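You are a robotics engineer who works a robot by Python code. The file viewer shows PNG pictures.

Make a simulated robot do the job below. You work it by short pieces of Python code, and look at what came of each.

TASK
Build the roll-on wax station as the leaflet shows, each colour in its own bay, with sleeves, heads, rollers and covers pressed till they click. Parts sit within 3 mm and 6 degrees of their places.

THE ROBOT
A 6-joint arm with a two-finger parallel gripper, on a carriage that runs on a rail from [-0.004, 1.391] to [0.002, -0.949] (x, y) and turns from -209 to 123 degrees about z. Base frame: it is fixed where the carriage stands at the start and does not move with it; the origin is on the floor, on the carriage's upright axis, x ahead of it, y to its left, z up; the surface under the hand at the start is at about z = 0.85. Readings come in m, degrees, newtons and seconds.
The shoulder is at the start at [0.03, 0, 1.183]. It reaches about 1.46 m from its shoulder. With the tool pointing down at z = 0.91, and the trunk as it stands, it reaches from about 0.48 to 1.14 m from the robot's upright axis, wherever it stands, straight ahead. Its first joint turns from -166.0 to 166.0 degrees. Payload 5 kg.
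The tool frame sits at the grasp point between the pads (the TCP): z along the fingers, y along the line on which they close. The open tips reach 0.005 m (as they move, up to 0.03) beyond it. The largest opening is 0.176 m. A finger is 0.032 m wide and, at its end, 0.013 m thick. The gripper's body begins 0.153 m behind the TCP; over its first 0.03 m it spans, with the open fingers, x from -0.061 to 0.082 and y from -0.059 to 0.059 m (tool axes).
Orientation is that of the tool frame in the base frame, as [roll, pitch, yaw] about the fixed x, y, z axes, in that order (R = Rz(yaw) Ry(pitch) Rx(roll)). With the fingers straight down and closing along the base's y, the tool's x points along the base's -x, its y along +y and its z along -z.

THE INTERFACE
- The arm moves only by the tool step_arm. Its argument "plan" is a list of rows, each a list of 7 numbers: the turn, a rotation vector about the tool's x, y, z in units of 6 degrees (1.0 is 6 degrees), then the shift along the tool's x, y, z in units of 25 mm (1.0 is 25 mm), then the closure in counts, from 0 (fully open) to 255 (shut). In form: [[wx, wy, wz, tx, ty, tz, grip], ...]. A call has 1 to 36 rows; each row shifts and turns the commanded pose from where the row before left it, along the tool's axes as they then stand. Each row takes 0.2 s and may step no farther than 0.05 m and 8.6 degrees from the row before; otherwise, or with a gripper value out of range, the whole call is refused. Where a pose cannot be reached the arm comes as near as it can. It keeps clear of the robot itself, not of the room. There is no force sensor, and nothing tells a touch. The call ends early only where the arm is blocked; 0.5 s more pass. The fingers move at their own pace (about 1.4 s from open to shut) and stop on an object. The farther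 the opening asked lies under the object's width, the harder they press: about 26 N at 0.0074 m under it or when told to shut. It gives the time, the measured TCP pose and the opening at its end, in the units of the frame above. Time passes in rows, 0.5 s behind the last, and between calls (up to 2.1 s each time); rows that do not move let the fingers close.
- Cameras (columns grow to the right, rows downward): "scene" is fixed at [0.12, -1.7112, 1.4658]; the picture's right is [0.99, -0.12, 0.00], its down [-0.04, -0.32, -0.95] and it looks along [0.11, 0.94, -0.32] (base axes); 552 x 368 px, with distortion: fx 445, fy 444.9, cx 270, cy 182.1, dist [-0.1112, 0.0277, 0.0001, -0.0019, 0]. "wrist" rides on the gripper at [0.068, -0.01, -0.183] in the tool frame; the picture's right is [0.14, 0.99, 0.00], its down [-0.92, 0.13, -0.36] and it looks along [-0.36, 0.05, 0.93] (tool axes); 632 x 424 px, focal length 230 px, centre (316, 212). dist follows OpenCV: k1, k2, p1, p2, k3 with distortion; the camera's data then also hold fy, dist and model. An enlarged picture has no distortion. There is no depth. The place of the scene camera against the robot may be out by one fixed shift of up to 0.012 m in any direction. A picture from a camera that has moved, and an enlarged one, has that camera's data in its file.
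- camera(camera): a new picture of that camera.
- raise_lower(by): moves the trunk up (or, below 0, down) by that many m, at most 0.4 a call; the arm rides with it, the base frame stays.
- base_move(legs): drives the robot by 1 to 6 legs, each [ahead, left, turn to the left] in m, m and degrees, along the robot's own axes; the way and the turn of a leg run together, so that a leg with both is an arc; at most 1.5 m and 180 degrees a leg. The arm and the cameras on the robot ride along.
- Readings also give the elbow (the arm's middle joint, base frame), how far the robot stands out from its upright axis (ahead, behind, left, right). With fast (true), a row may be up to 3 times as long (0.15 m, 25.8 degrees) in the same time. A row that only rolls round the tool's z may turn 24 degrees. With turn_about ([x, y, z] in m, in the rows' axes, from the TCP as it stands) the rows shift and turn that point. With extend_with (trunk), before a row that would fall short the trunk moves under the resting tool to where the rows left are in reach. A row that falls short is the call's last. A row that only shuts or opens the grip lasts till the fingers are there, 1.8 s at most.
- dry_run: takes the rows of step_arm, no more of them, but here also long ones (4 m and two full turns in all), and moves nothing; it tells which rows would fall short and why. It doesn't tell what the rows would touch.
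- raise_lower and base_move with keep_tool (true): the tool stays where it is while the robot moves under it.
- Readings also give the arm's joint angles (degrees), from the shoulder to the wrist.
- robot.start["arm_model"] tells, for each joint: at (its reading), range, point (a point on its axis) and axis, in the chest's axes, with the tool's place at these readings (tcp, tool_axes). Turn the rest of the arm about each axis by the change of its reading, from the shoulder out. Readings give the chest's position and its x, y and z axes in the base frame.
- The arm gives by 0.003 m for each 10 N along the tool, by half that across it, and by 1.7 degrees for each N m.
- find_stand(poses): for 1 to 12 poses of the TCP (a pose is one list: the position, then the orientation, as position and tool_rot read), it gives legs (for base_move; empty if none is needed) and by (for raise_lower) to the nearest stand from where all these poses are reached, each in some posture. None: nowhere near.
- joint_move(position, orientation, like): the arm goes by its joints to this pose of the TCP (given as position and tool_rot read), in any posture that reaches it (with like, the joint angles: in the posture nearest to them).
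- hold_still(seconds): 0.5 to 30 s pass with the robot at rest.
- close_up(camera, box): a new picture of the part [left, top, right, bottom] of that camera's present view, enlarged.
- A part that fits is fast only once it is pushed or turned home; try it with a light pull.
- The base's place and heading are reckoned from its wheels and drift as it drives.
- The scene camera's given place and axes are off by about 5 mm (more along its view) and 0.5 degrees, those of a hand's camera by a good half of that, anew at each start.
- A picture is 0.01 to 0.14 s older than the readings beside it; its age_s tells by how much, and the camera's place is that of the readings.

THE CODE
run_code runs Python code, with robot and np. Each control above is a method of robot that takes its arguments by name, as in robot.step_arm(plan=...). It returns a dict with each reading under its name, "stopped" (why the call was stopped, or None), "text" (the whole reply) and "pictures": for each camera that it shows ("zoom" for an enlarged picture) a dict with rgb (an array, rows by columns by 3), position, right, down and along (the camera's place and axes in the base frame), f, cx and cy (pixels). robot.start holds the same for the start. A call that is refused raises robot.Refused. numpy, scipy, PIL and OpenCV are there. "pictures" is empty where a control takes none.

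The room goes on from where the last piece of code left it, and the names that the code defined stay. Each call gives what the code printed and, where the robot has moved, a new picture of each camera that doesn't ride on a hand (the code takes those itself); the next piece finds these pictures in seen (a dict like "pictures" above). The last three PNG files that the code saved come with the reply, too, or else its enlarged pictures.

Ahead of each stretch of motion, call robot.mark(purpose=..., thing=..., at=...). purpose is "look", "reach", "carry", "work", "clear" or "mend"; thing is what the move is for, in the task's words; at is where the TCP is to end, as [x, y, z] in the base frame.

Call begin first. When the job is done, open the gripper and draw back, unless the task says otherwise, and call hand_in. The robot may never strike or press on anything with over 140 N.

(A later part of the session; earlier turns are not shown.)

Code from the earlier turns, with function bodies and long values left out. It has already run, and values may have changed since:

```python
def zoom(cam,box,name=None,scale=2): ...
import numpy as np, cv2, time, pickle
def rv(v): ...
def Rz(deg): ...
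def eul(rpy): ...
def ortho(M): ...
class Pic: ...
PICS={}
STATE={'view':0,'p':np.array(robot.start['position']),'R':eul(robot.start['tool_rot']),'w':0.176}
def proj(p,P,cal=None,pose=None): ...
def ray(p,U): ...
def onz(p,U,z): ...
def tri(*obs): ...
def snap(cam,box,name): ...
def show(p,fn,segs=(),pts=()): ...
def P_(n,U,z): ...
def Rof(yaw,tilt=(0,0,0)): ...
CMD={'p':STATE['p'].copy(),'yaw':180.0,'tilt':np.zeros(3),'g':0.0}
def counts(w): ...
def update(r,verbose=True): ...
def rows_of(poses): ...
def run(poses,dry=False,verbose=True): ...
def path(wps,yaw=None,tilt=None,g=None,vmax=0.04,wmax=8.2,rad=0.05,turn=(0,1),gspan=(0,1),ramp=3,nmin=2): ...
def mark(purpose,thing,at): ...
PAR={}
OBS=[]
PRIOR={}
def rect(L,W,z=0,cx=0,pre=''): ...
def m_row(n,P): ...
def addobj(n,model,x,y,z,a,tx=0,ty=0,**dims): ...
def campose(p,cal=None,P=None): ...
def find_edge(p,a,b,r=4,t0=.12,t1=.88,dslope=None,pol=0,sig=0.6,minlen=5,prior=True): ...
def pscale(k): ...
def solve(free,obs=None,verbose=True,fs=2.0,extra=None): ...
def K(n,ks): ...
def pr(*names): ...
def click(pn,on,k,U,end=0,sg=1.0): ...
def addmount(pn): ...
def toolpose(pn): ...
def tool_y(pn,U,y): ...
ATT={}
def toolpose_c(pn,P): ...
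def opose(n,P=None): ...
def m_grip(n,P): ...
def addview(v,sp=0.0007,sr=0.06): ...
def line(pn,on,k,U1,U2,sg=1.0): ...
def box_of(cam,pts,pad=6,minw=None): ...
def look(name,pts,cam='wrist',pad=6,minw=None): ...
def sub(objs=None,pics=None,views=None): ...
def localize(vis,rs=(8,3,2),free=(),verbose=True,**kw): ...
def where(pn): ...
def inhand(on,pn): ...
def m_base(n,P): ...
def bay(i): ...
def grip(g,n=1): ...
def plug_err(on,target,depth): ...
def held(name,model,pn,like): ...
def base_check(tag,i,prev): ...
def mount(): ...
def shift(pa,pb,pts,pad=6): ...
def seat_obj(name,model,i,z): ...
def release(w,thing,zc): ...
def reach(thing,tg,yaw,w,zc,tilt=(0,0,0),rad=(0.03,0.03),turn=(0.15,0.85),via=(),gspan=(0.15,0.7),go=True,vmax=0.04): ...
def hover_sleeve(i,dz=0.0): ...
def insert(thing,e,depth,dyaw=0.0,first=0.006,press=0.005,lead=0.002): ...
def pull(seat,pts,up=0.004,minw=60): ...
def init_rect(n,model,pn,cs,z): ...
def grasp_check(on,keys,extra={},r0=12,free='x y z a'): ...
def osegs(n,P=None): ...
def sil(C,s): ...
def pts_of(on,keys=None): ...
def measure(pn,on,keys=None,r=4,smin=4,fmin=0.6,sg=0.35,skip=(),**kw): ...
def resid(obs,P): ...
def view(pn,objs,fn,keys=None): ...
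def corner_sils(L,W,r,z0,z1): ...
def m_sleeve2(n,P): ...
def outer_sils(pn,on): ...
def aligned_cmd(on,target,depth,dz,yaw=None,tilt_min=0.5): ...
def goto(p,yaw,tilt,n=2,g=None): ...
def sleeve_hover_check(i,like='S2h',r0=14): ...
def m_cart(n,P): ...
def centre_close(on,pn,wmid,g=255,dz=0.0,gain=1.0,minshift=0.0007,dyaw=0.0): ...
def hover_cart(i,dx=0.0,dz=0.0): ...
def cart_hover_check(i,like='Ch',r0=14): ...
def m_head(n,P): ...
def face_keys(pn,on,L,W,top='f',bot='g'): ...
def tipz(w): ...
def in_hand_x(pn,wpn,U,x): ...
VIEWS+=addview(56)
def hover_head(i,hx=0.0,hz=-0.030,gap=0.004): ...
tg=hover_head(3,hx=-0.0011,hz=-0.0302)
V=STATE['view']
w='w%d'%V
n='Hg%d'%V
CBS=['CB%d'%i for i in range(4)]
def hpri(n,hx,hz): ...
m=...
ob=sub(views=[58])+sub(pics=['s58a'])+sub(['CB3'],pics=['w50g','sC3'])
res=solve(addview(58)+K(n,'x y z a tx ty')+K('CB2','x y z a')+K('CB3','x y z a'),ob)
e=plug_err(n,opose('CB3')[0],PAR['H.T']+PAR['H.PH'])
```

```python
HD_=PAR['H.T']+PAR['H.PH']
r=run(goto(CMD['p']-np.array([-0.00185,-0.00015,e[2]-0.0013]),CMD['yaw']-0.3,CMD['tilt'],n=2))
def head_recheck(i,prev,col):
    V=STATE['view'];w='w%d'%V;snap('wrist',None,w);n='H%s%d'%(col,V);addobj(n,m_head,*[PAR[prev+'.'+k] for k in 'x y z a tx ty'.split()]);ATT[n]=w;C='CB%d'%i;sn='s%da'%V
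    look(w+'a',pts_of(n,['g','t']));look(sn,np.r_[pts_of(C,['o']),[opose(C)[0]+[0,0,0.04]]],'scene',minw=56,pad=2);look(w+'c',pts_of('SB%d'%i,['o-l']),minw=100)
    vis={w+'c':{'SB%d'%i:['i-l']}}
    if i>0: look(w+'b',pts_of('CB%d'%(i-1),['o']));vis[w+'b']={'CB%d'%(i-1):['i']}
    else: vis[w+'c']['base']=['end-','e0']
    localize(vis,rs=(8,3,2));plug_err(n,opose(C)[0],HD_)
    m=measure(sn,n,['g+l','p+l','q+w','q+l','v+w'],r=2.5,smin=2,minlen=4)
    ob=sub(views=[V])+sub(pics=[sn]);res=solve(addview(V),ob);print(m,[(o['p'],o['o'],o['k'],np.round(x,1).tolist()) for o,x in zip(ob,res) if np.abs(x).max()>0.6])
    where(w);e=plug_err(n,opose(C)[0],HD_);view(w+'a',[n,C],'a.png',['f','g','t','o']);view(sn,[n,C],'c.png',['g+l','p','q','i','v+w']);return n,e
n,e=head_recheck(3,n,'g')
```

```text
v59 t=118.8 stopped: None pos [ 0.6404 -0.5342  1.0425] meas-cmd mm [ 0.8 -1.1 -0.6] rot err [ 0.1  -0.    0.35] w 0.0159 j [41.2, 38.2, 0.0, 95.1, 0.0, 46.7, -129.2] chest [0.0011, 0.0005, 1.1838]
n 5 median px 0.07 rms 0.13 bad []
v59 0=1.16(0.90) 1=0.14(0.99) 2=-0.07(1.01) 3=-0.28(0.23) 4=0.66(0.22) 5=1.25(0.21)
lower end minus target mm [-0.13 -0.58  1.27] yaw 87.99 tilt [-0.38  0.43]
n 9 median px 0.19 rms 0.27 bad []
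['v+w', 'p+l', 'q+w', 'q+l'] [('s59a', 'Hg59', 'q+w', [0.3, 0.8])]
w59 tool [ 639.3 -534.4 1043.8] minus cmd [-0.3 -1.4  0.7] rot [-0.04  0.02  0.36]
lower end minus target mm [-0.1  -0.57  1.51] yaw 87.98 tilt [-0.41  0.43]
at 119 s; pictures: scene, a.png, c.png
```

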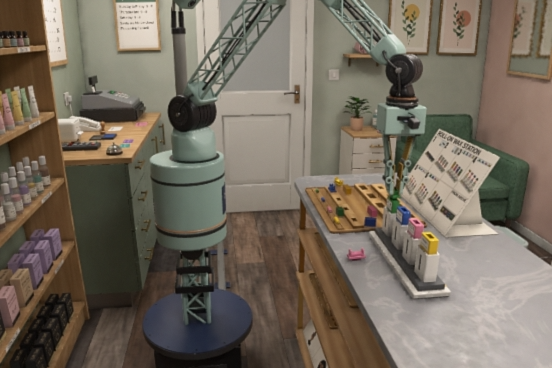

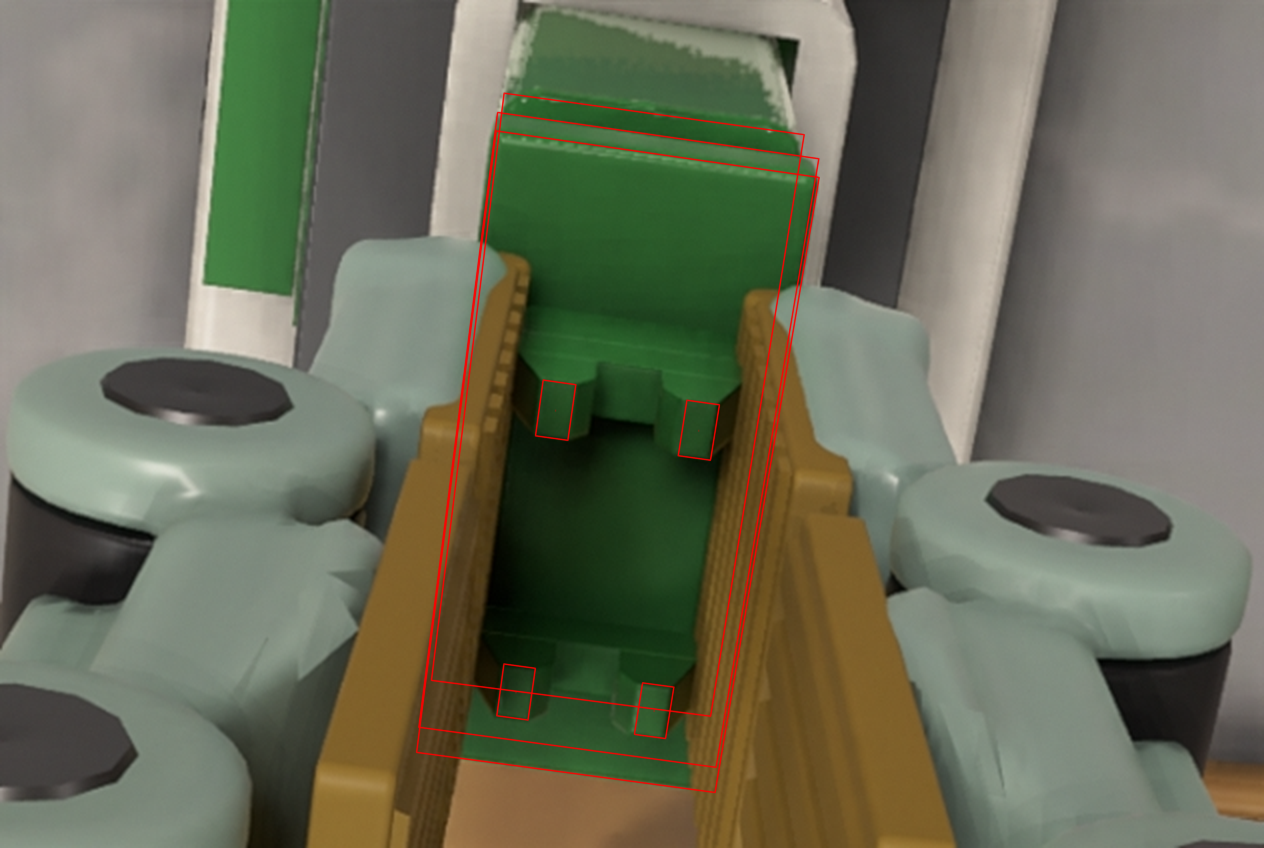

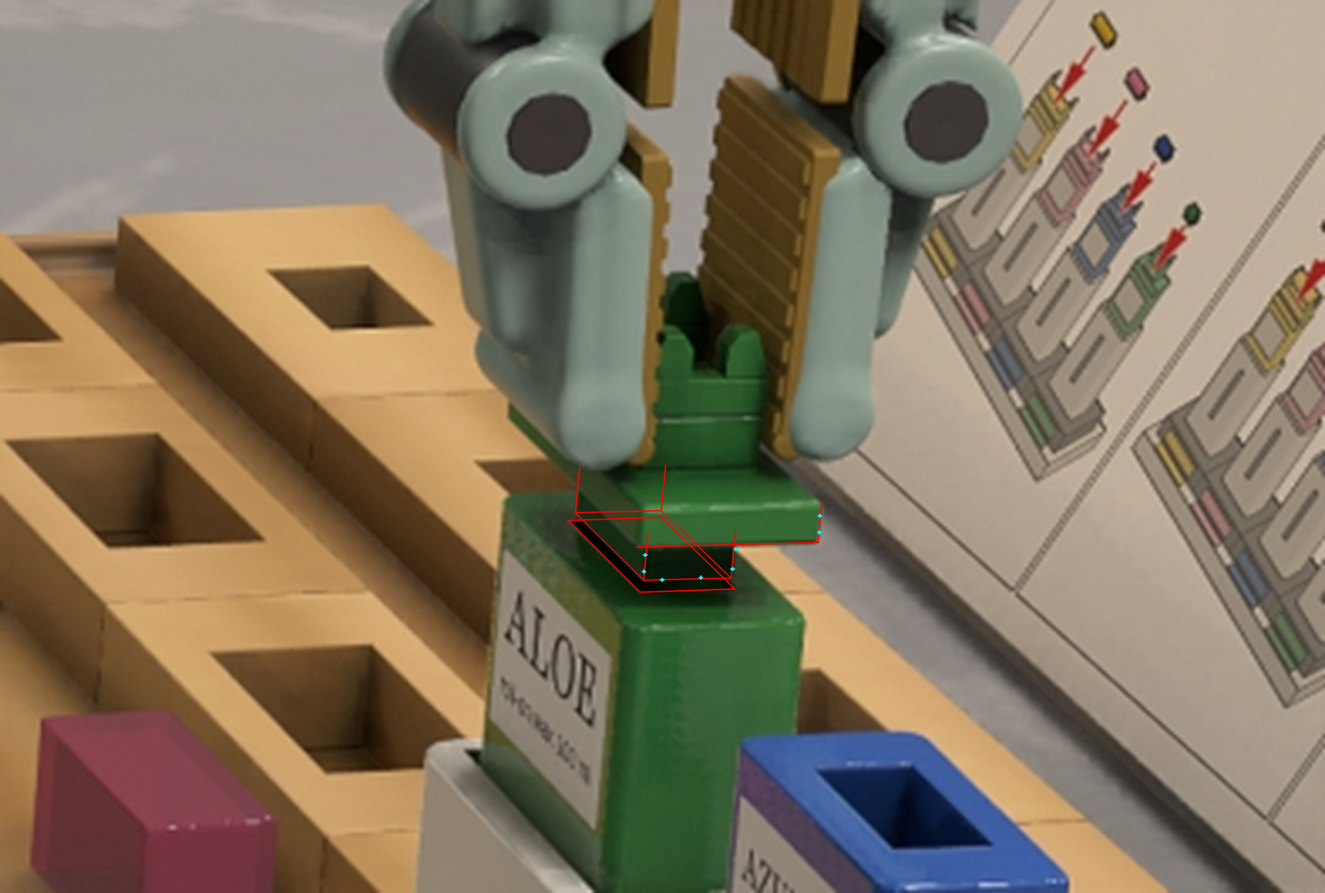

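```python
seat,ok=insert('green head',e,PAR['H.PH'],dyaw=0.1,first=0.005,press=0.006,lead=0.001)
addobj('HgB',m_head,*opose('CB3')[0][:2],PAR['CB3.z']+PAR['H.T'],PAR['CB3.a'])
look('sHg1',np.r_[pts_of('CB3',['o']),[opose('CB3')[0]+[0,0,0.04]]],'scene',minw=56,pad=2);view('sHg1',['HgB'],'c.png',['f+w','f-l','g-l'])
```

```text
v60 t=119.6 stopped: None pos [ 0.6405 -0.5326  1.0378] meas-cmd mm [ 0.8 -0.1  1.2] rot err [0.1  0.1  0.25] w 0.0159 j [41.1, 38.5, 0.0, 95.2, -0.1, 46.4, -129.1] chest [0.0006, 0.0008, 1.1839]
v61 t=120.6 stopped: None pos [ 0.6404 -0.5331  1.0323] meas-cmd mm [ 0.7 -0.6  5.9] rot err [0.2  0.09 0.25] w 0.0159 j [41.1, 38.9, 0.0, 95.3, 0.0, 45.9, -129.2] chest [0.0004, 0.0009, 1.1839]
at 121 s; pictures: scene, c.png
```

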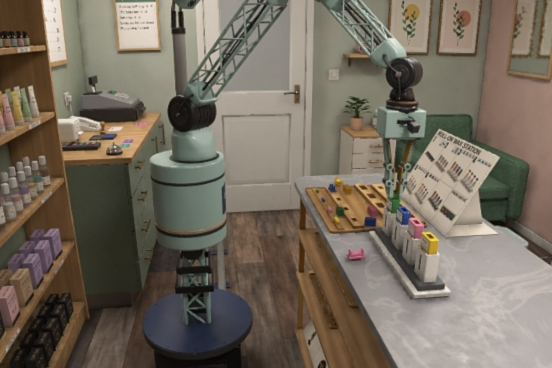

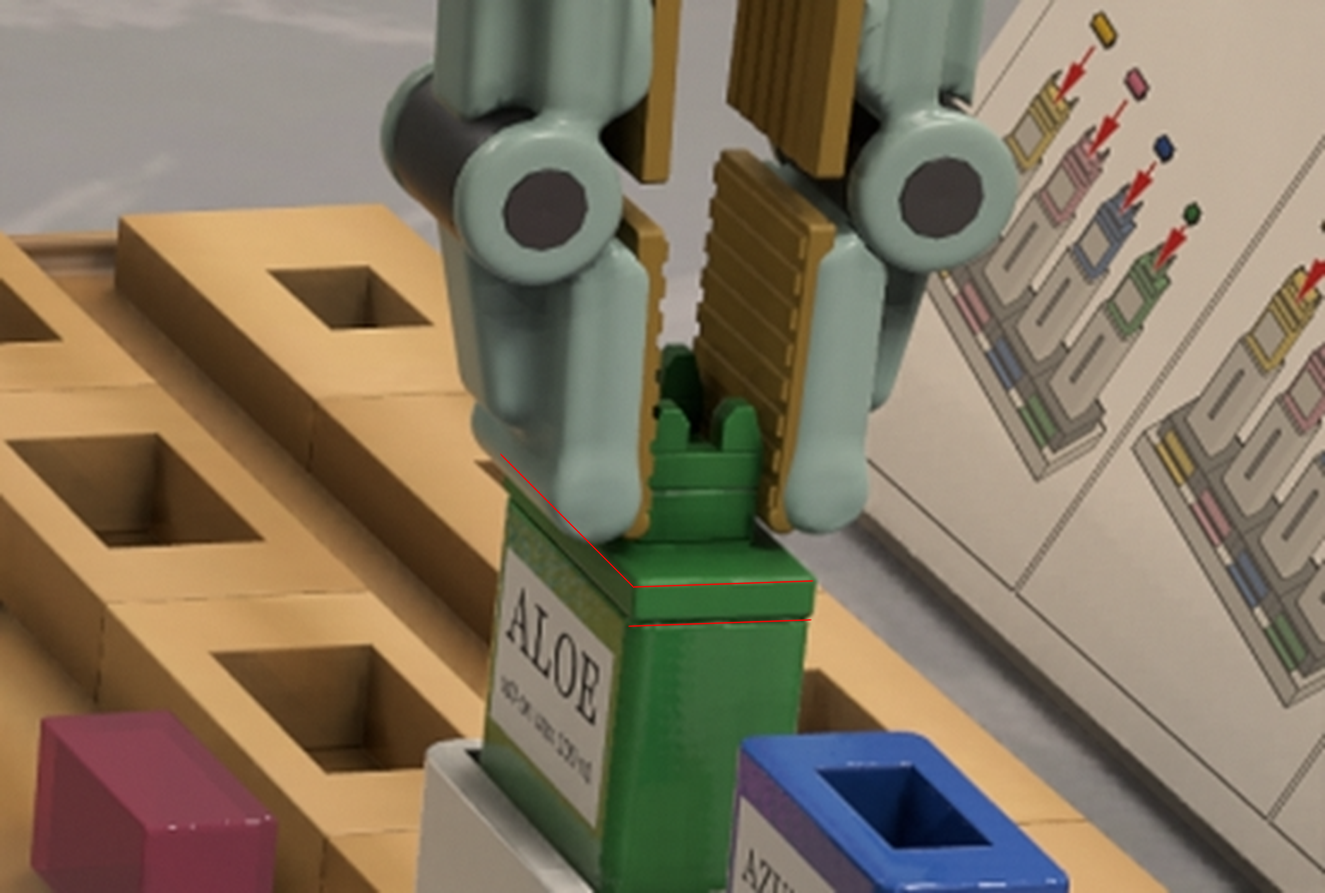

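```python
def head_pull(i,H,seat,ref):
    C='CB%d'%i;r=run(path([seat+[0,0,0.0035]],vmax=0.005,ramp=2));sn='s%dp'%STATE['view']
    look(sn,np.r_[pts_of(C,['o']),[opose(C)[0]+[0,0,0.04]]],'scene',minw=56,pad=2);t,R=opose(C)
    lab=[t+R@[x,0.012,z] for x in(-0.015,0.015) for z in(-0.012,-0.022)];fl=[t+R@[-0.025,y,z] for y in(-0.01,0.01) for z in(0.004,0.007)]
    a,b=shift(ref,sn,fl),shift(ref,sn,lab,pad=2);print('head moved',a,'cartridge label moved',b);show(sn,'a.png');return a[0][1],b[0][1]
head_pull(3,'HgB',seat,'sHg1')
```

```text
v62 t=121.6 stopped: None pos [ 0.6404 -0.533   1.0347] meas-cmd mm [ 0.7 -0.5 -1.2] rot err [ 0.1  -0.    0.25] w 0.0159 j [41.1, 38.6, 0.0, 95.4, -0.1, 45.9, -129.2] chest [0.0009, 0.0006, 1.1837]
head moved (array([0.08, 1.72]), 0.92) cartridge label moved (array([0.07, 1.62]), 0.89)
at 122 s; pictures: scene, a.png
```

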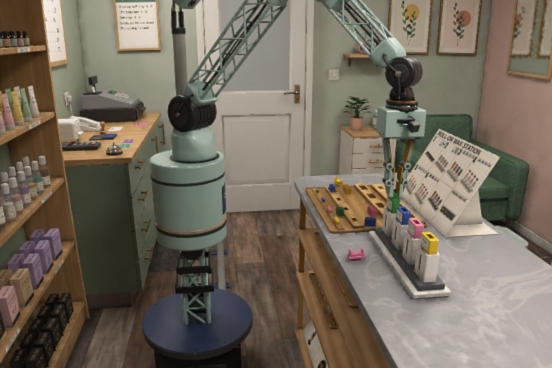

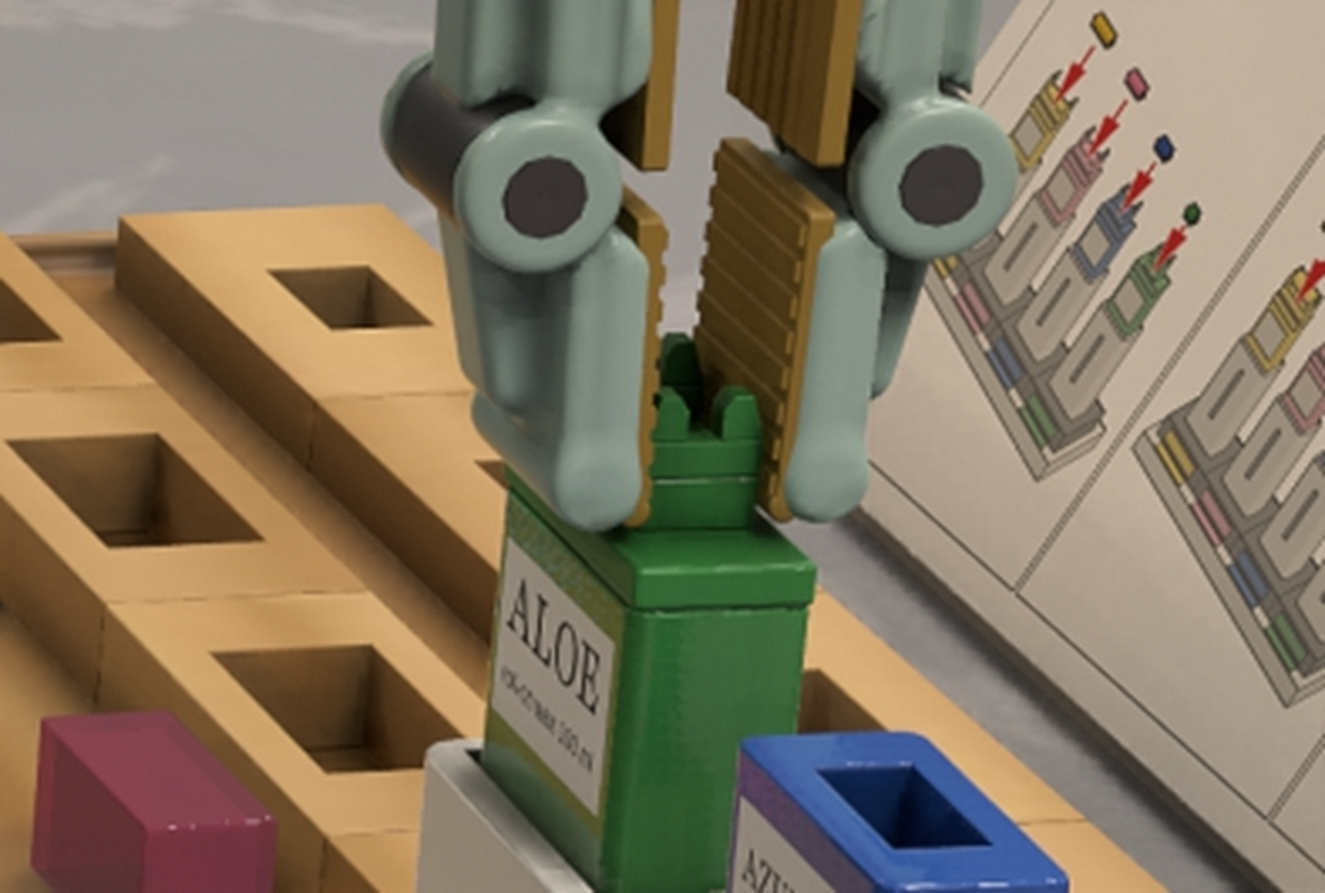

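```python
def setdown_release(seat,w,thing,zc,down=0.0008):
    mark('clear',thing,[*seat[:2],zc]);q=seat-[0,0,down]
    pl=goto(q,CMD['yaw'],CMD['tilt'],n=2);pl.append(pl[-1]);pl.append((q,CMD['yaw'],CMD['tilt'].copy(),counts(w)));return run(pl)
def head_grasp_check(H,extra=()):
    V=STATE['view'];w='w%d'%V;snap('wrist',None,w);look(w+'a',pts_of(H,['g','t']));vis={}
    for j,(o,ks) in enumerate(extra): look(w+'x%d'%j,pts_of(o,ks));vis[w+'x%d'%j]={o:ks}
    if vis: localize(vis,rs=(10,4,2))
    for rr in(14,4,2):
        m=measure(w+'a',H,face_keys(w+'a',H,.05,.024),r=rr,prior=rr<10,smin=3);solve(K(H,'x y z a')+addview(V),sub([H])+[o for o in sub(views=[V]) if o['o']!=H],fs=5,verbose=rr==2)
    print(m);pr(H);where(w);inhand(H,w);view(w+'a',[H],'b.png',['f','g','t']);show(w,'a.png')
    sn='s%da'%V;look(sn,np.r_[pts_of(H,['g']),[opose(H)[0]+[0,0,0.06]]],'scene',minw=56,pad=2);addobj('Gn',m_grip,0,0,0,0,w=STATE['w'],tip=tipz(STATE['w'])+0.0004);ATT['Gn']=w;view(sn,[H,'Gn'],'c.png',['f','tip','side'])
OBS[:]=[o for o in OBS if not(o['o'] in('Hg58','Hg59') or PICS[o['p']].view==59)]
setdown_release(seat,0.034,'green head',1.065)
t,R=opose('Hb');r=reach('blue head',t+[0,0,0.0012+tipz(0.034)]-np.array([0.0005,-0.0003,0.0]),180+PAR['Hb.a'],0.034,1.068,rad=(0.015,0.12))
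head_grasp_check('Hb',[('rowH',['h2']),('rowC',['h2'])])
```

```text
v63 t=122.7 stopped: None pos [ 0.6407 -0.5317  1.0309] meas-cmd mm [ 1.   0.8 -0.7] rot err [ 0.1  -0.    0.25] w 0.0346 j [41.1, 38.8, 0.0, 95.6, 0.0, 45.6, -129.2] chest [0.0009, 0.0006, 1.1838]
v64 t=126.7 stopped: None pos [ 0.5686 -0.0826  0.9043] meas-cmd mm [-1.5 -0.1 -1.5] rot err [-0.    0.3   0.36] w 0.0346 j [8.8, 35.0, 0.0, 133.5, -0.4, 11.7, -98.8] chest [0.0007, 0.0007, 1.1838]
n 8 median px 0.15 rms 0.17 bad []
v64 0=0.58(0.97) 1=-0.52(0.88) 2=1.60(0.29) 3=1.42(0.20) 4=0.58(0.21) 5=-0.41(0.11)
n 36 median px 0.32 rms 0.72 bad []
['f+w', 'f-w', 'g-l']
Hb x=570.65(0.02) y=-82.77(0.02) z=874.79(0.06) a=90.22(0.08) tx=0.00 ty=0.00
w64 tool [570.  -84.8 904.4] minus cmd [-0.1 -2.3 -1.4] rot [-0.03  0.18  0.28]
Hb in hand frame mm [ -2.    0.8 -29.6] yaw 179.80 tilt [0.18 0.03]
at 127 s; pictures: scene, b.png, a.png, c.png
```

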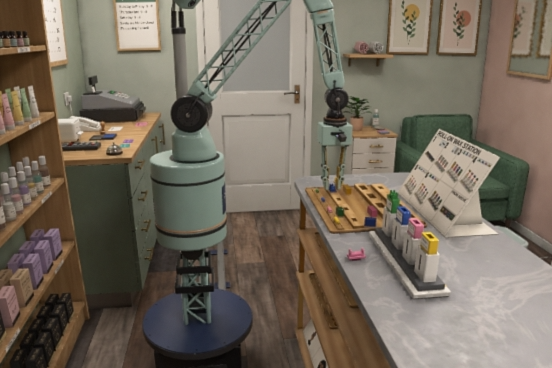

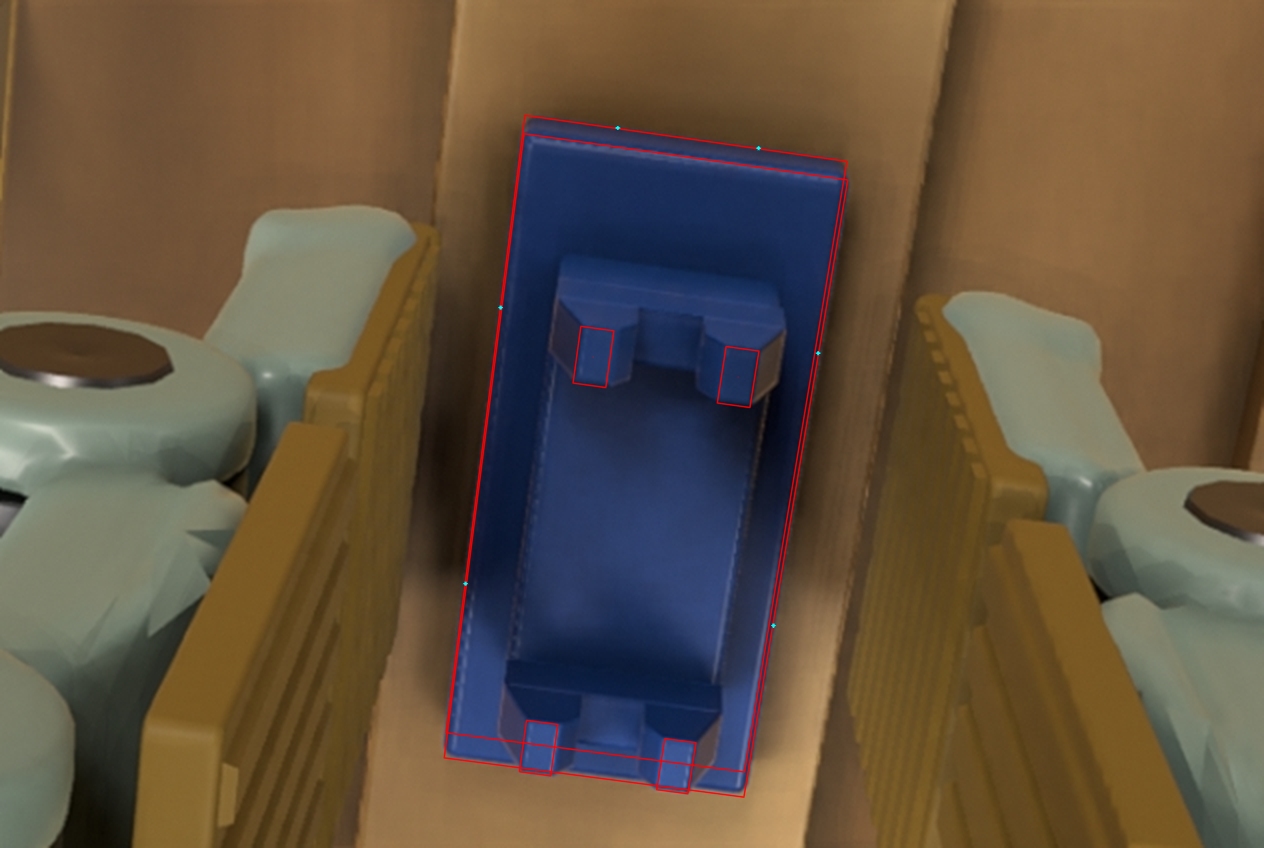

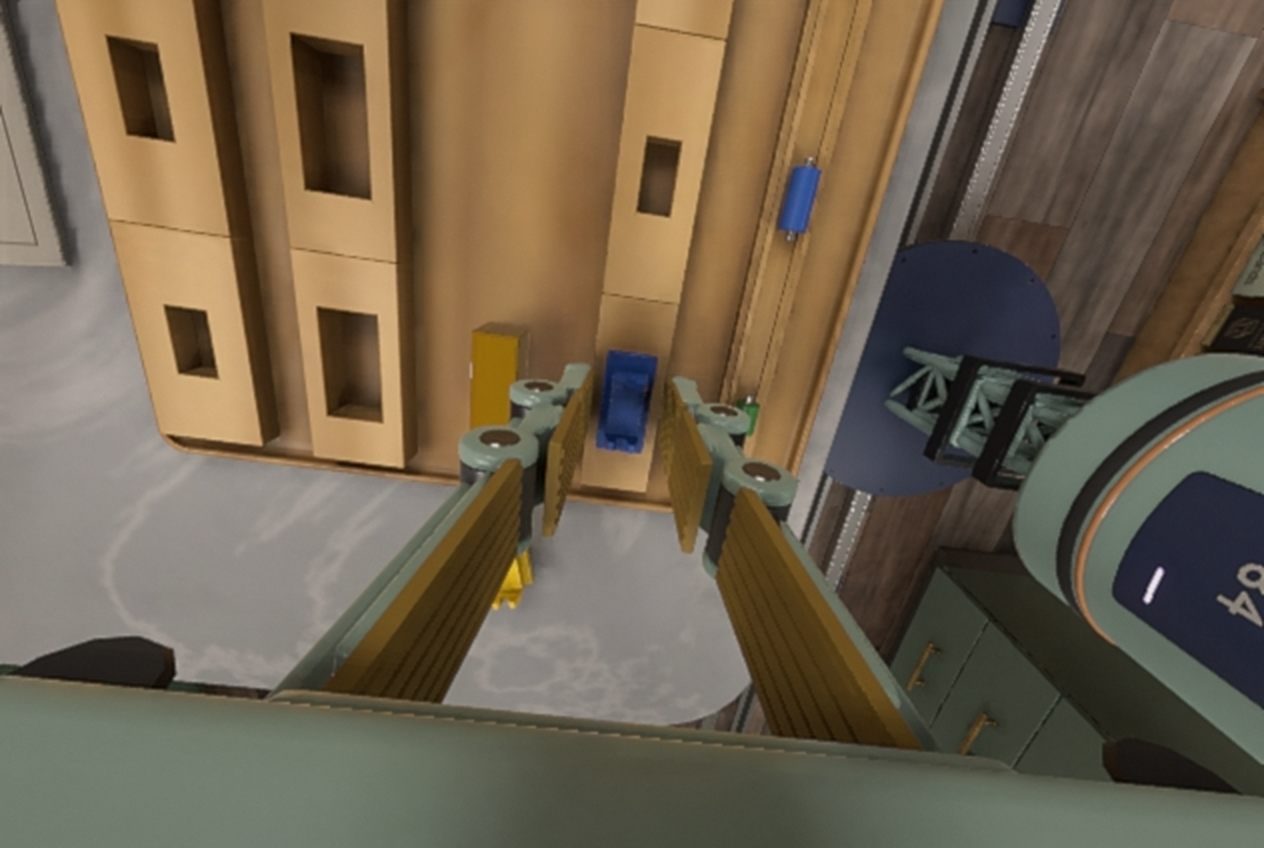

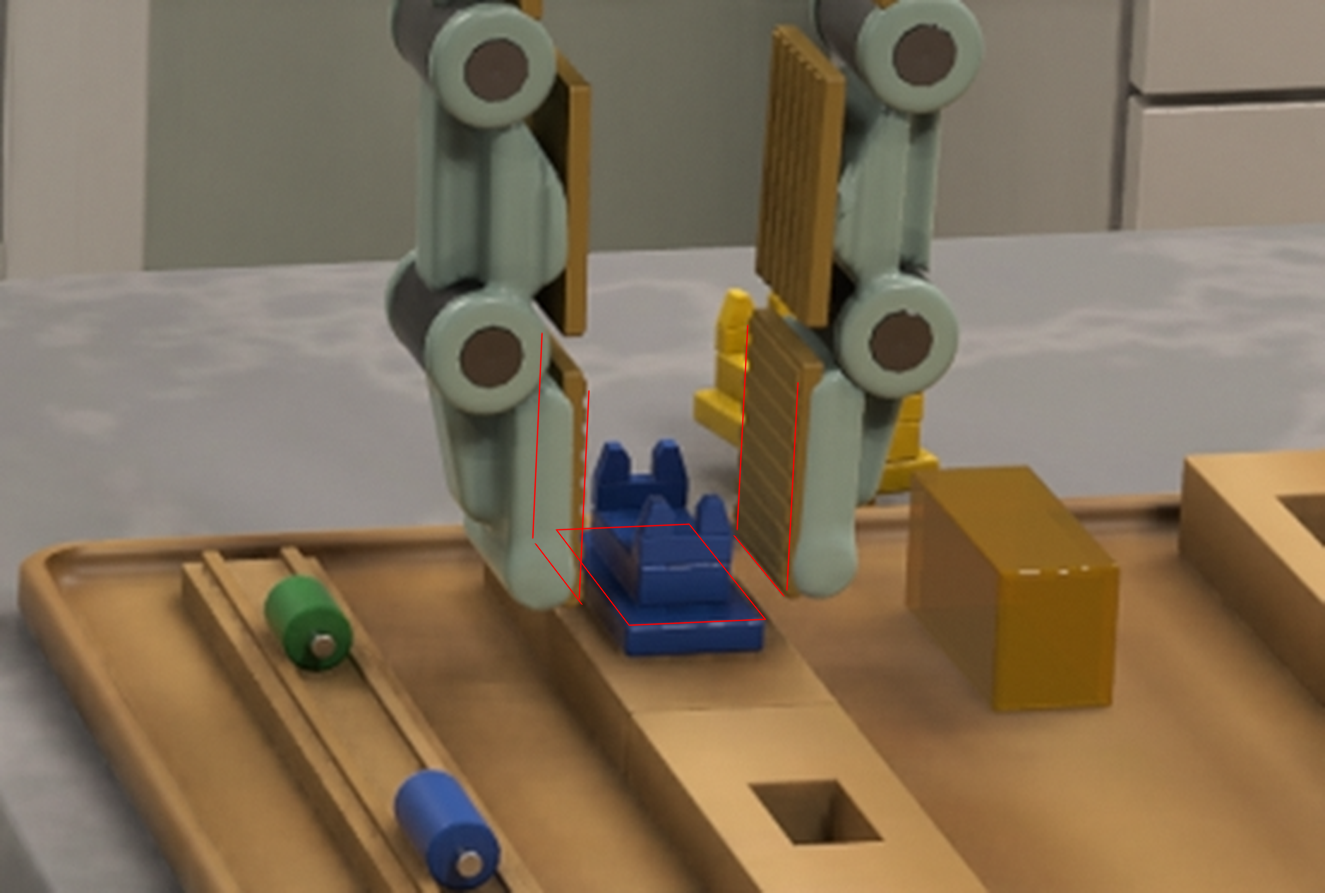

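```python
snap('wrist',[355,65,460,135],'w64r');snap('wrist',[340,180,445,250],'w64g');snap('wrist',[205,150,310,220],'w64y');VIEWS+=addview(64)
def shift_close(on,pn,wmid,dz=0.0,g=255,along=1.0,dyaw=0.0):
    t,R=toolpose_c(pn,PAR);d=opose(on)[0]-t;d[2]=0;d=R[:,1]*(d@R[:,1])+along*R[:,0]*(d@R[:,0])+[0,0,dz]
    pl=goto(CMD['p']+d,CMD['yaw']+dyaw,CMD['tilt'],n=1,g=counts(wmid));q=pl[-1];pl+=[q,(q[0],q[1],q[2],float(g))];return run(pl)
r=shift_close('Hb','w64',0.027,dz=0.0012)
tg=hover_head(2,hx=0.0,hz=-0.0305);r=reach('blue head',tg,267.9,None,1.085,rad=(0.08,0.025),turn=(0.2,0.85))
def head_hover(i,col,hx,hz):
    V=STATE['view'];w='w%d'%V;snap('wrist',None,w);n='H%s%d'%(col,V);addobj(n,m_head,hx,0,hz,0);ATT[n]=w;hpri(n,hx,hz);PRIOR[n+'.tx']=(0,1.0);PRIOR[n+'.ty']=(0,0.6);C='CB%d'%i;sn='s%da'%V
    look(w+'a',pts_of(n,['g','t']));look(sn,np.r_[pts_of(C,['o']),[opose(C)[0]+[0,0,0.04]]],'scene',minw=56,pad=2);look(w+'c',pts_of('SB%d'%i,['o-l']),minw=100)
    if i>0: look(w+'b',pts_of('CB%d'%(i-1),['o']))
    view(w+'a',[n,C],'a.png',['f','g','t','o']);view(sn,[n,C],'c.png',['g+l','p','i']);return n
n=head_hover(2,'b',0.0,-0.0305)
```

```text
v65 t=127.7 stopped: None pos [ 0.5696 -0.0823  0.905 ] meas-cmd mm [-1.2 -1.8 -2. ] rot err [-0.    0.3   0.36] w 0.016 j [8.5, 34.9, 0.0, 133.4, -0.6, 11.9, -98.4] chest [0.0009, 0.0006, 1.1838]
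v66 t=132.4 stopped: None pos [ 0.6358 -0.6195  1.0459] meas-cmd mm [ 1.3  0.3 -0.4] rot err [-0.19  0.21  0.1 ] w 0.016 j [45.5, 42.2, 0.0, 86.1, -0.3, 51.7, -133.4] chest [0.0008, 0.0006, 1.1838]
at 132 s; pictures: scene, a.png, c.png
```

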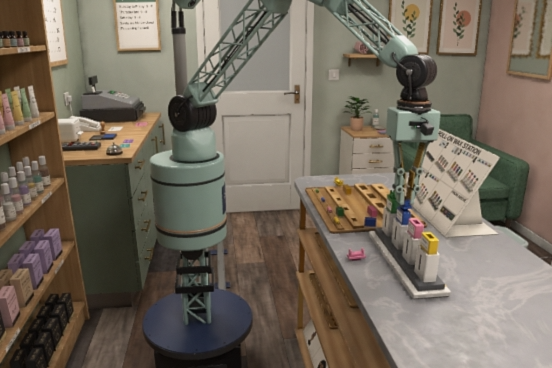

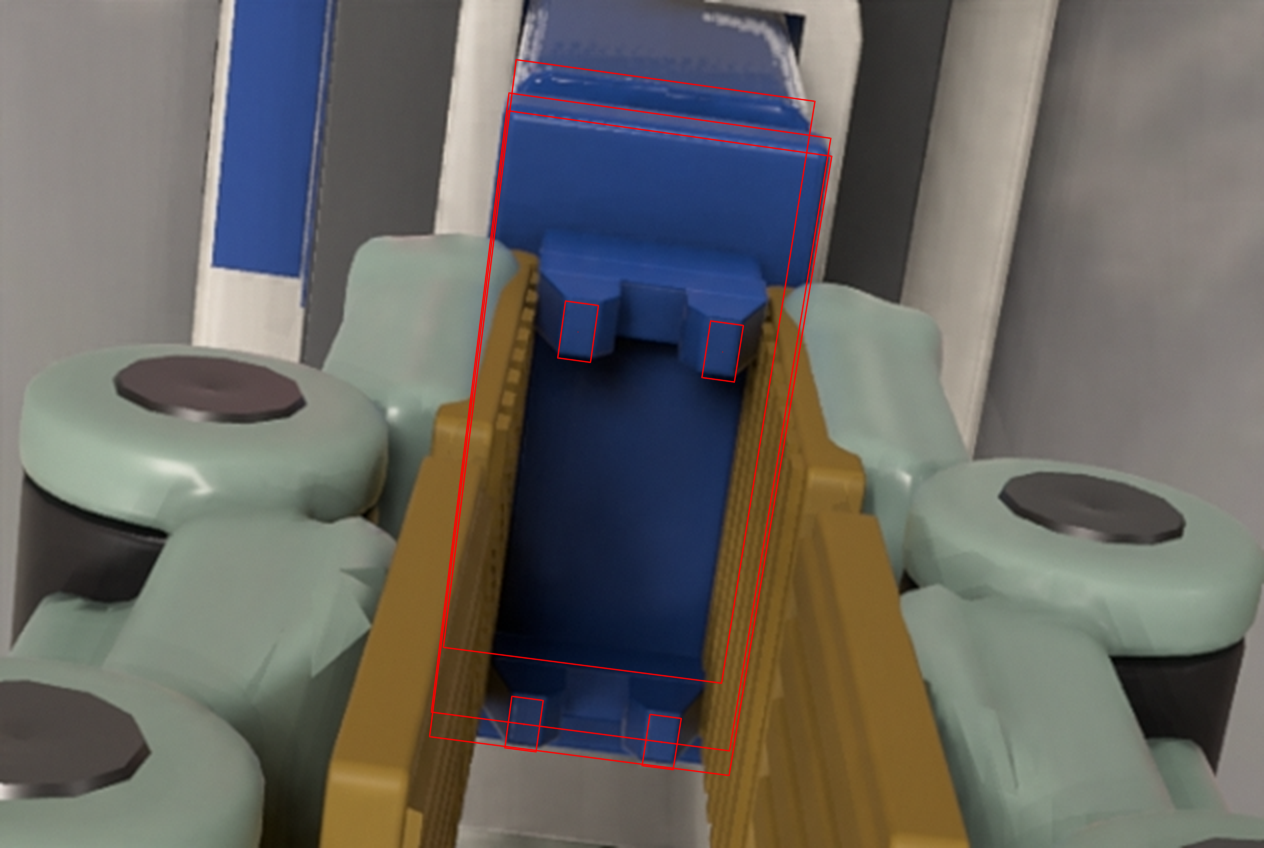

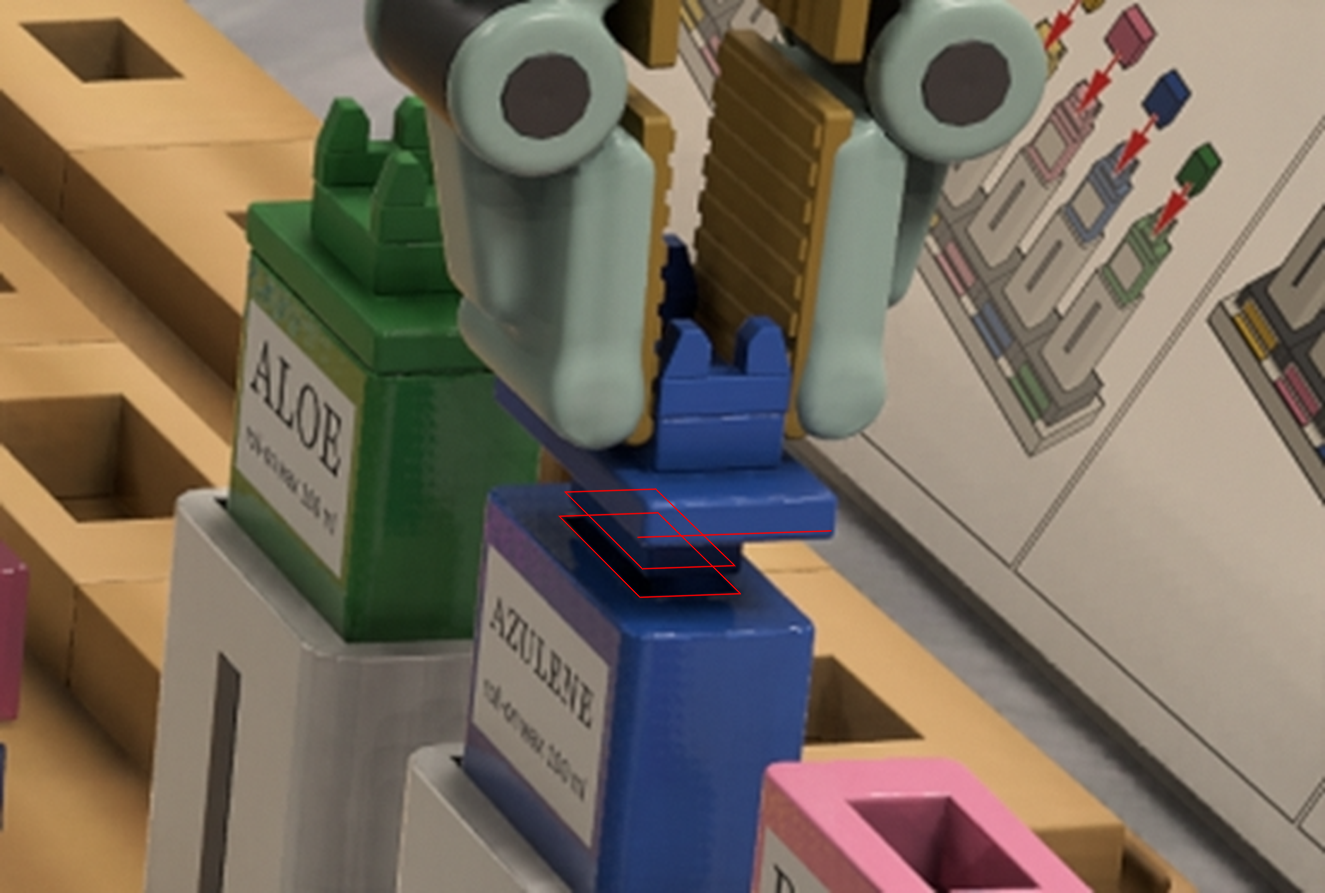

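```python
def head_fit(i,n,tips,rs=(5,2)):
    w=ATT[n];V=PICS[w].view;C='CB%d'%i;sn='s%da'%V;N='CB%d'%(i-1)
    vis={w+'c':{'SB%d'%i:['i-l','b-l']}};fr=[]
    if i>0: vis[w+'b']={N:['i']};fr=K(N,'x y z a')
    else: vis[w+'c']['base']=['end-','e0']
    localize(vis,rs=(8,3,2),free=fr)
    if i>0: print(measure(sn,N,['i'],r=3))
    print(measure(sn,C,['i-l','i+w'],r=2))
    OBS[:]=[o for o in OBS if o['o']!=n]
    for k,U in zip(['t++c','t+-c','t-+c','t--c'],tips):
        if U: click(w+'a',n,k,U,sg=0.7)
    solve(K(n,'x y z a'),sub([n]),verbose=False)
    for rr in rs:
        m=measure(w+'a',n,['g+l'],r=rr*0.6,smin=2.5)+measure(w+'a',n,['f-l'],r=rr,t0=.25,t1=.75,smin=2.5)+measure(w+'a',n,['f-w'],r=rr,t0=.87,t1=.98,smin=2.5)
        m+=measure(sn,n,['g+l','p+l','q+w','q+l','v+w'],r=rr-0.5,smin=1.5,minlen=4)
        ob=sub(views=[V])+sub(pics=[sn])+[o for o in sub([C]) if PICS[o['p']].view!=V and o['p']!=sn and o['k'][0]=='i'];res=solve(addview(V)+K(n,'x y z a tx ty')+fr,ob,verbose=rr==rs[-1])
    print(m,[(o['p'],o['o'],o['k'],np.round(x,1).tolist()) for o,x in zip(ob,res) if np.abs(x).max()>0.8]);pr(n,C,*([N] if i>0 else []));where(w);e=plug_err(n,opose(C)[0],HD_)
    view(w+'a',[n,C],'a.png',['f','g','t','o']);view(sn,[n,C],'c.png',['g+l','p','q','i','v+w']);return e
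e=head_fit(2,n,[(578,329),(722,349),(525,723),(662,741)])
```

```text
n 6 median px 0.05 rms 0.07 bad []
v66 0=0.24(0.69) 1=-0.08(1.01) 2=0.01(1.03) 3=0.14(0.44) 4=-0.38(0.23) 5=-0.32(0.37)
['i+w', 'i-w', 'i+l']
['i+w', 'i-l']
n 29 median px 0.12 rms 0.36 bad []
['g+l', 'f-l', 'f-w', 'v+w', 'p+l', 'q+w'] [('w66a', 'Hb66', 't-+c', [-0.1, -0.8]), ('w66a', 'Hb66', 't--c', [0.1, -1.1]), ('w66a', 'Hb66', 'f-l', [0.2, -1.3]), ('s66a', 'Hb66', 'v+w', [1.1, 0.5])]
Hb66 x=0.16(0.06) y=0.03(0.06) z=-30.85(0.20) a=0.08(0.15) tx=0.16(0.21) ty=-0.35(0.15)
CB2 x=635.87(0.08) y=-620.41(0.12) z=997.25(0.07) a=88.16(0.23) tx=0.00 ty=0.00
CB1 x=633.47(0.08) y=-708.13(0.08) z=997.02(0.07) a=87.90(0.22) tx=0.00 ty=0.00
w66 tool [ 636.1 -620.3 1045.3] minus cmd [ 1.6 -0.5 -1. ] rot [-0.18  0.06  0.19]
lower end minus target mm [ 0.22 -0.32  2.65] yaw 88.17 tilt [-0.54 -0.1 ]
at 132 s; pictures: a.png, c.png
```

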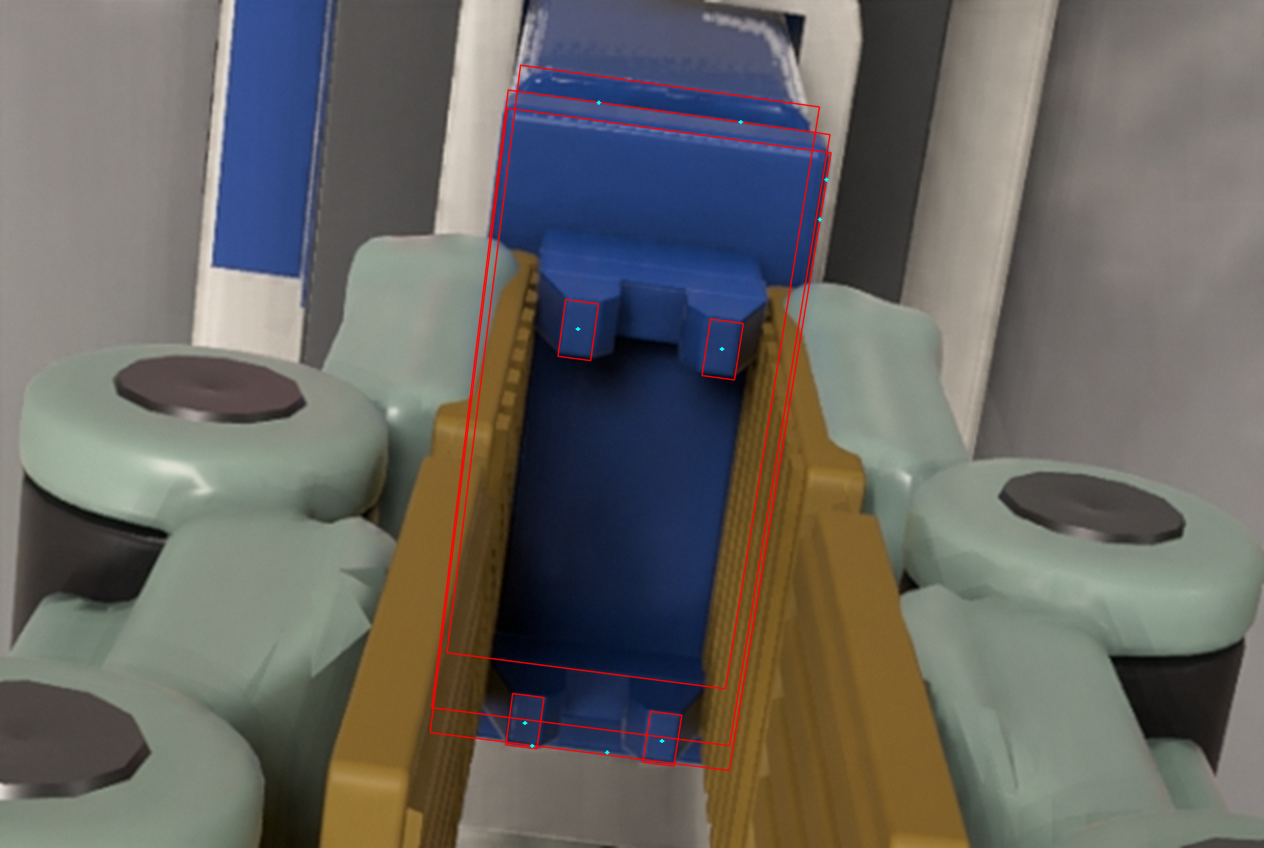

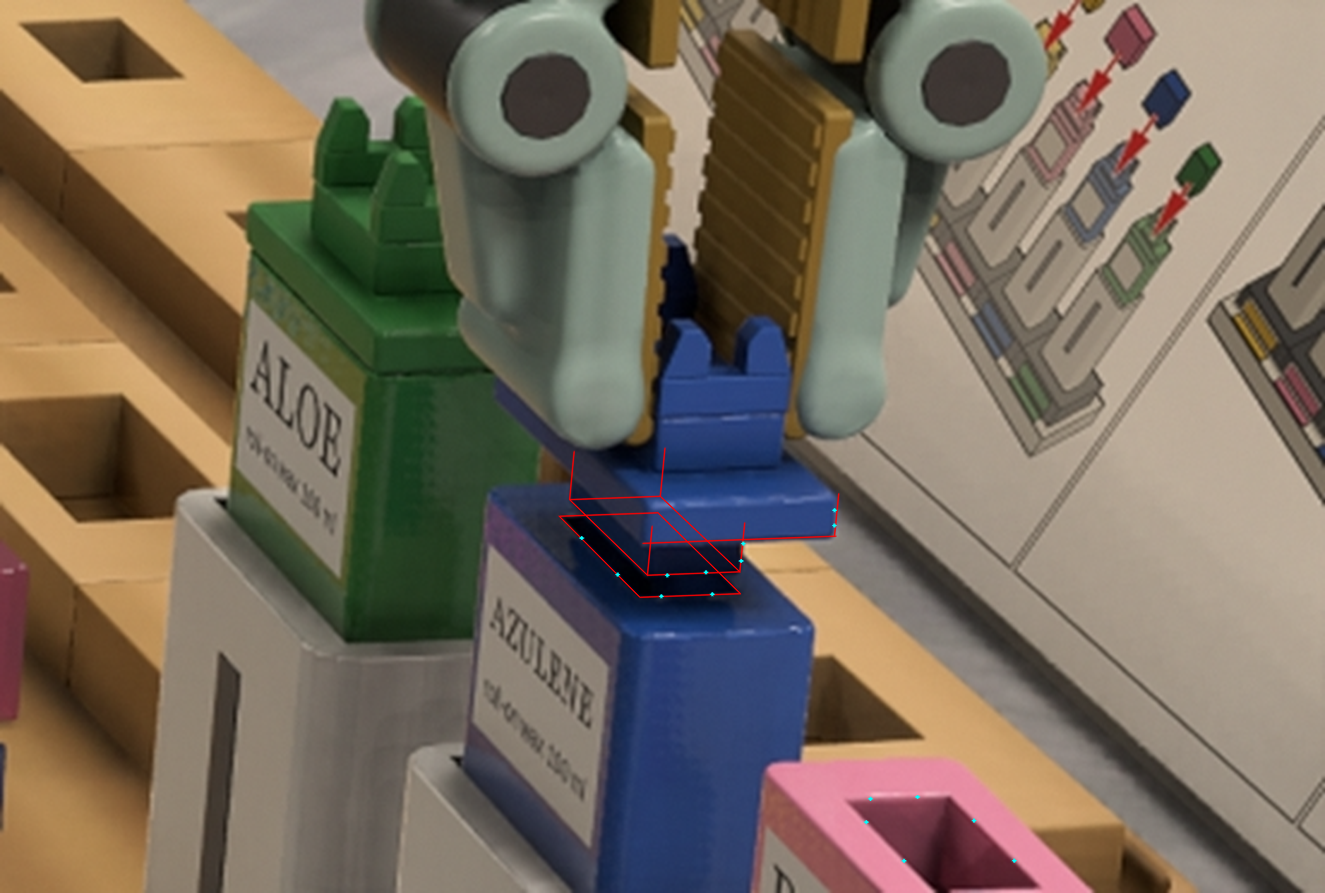

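```python
def head_home(i,col,thing,e,dyaw=0.0):
    C='CB%d'%i;seat,ok=insert(thing,e,PAR['H.PH'],dyaw=dyaw,first=0.005,press=0.006,lead=0.0012)
    H='H%sB'%col;addobj(H,m_head,*opose(C)[0][:2],PAR[C+'.z']+PAR['H.T'],PAR[C+'.a']);sn='sH%s1'%col
    look(sn,np.r_[pts_of(C,['o']),[opose(C)[0]+[0,0,0.04]]],'scene',minw=56,pad=2);view(sn,[H],'c.png',['f+w','f-l','g-l'])
    if ok and abs(STATE['p'][2]-seat[2])<0.0025: head_pull(i,H,seat,sn)
    return seat
seat=head_home(2,'b','blue head',e)
```

```text
v67 t=133.3 stopped: None pos [ 0.6365 -0.6192  1.04  ] meas-cmd mm [2.3 0.3 1.3] rot err [-0.09  0.2   0.1 ] w 0.016 j [45.6, 42.5, 0.0, 86.2, -0.2, 51.3, -133.5] chest [0.0008, 0.0007, 1.1839]
v68 t=134.3 stopped: None pos [ 0.6373 -0.6197  1.0326] meas-cmd mm [ 3.1 -0.2  4.1] rot err [0.  0.1 0.2] w 0.016 j [45.6, 42.9, 0.0, 86.4, -0.2, 50.9, -133.5] chest [0.0005, 0.001, 1.1839]
v69 t=135.2 stopped: None pos [ 0.6363 -0.6197  1.0362] meas-cmd mm [ 2.1 -0.2 -1.8] rot err [-0.1  0.   0.2] w 0.016 j [45.6, 42.6, 0.0, 86.4, -0.2, 51.0, -133.5] chest [0.0009, 0.0006, 1.1838]
head moved (array([-0.08,  2.86]), 0.87) cartridge label moved (array([-0.02,  3.21]), 0.98)
at 135 s; pictures: scene, c.png, a.png
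```

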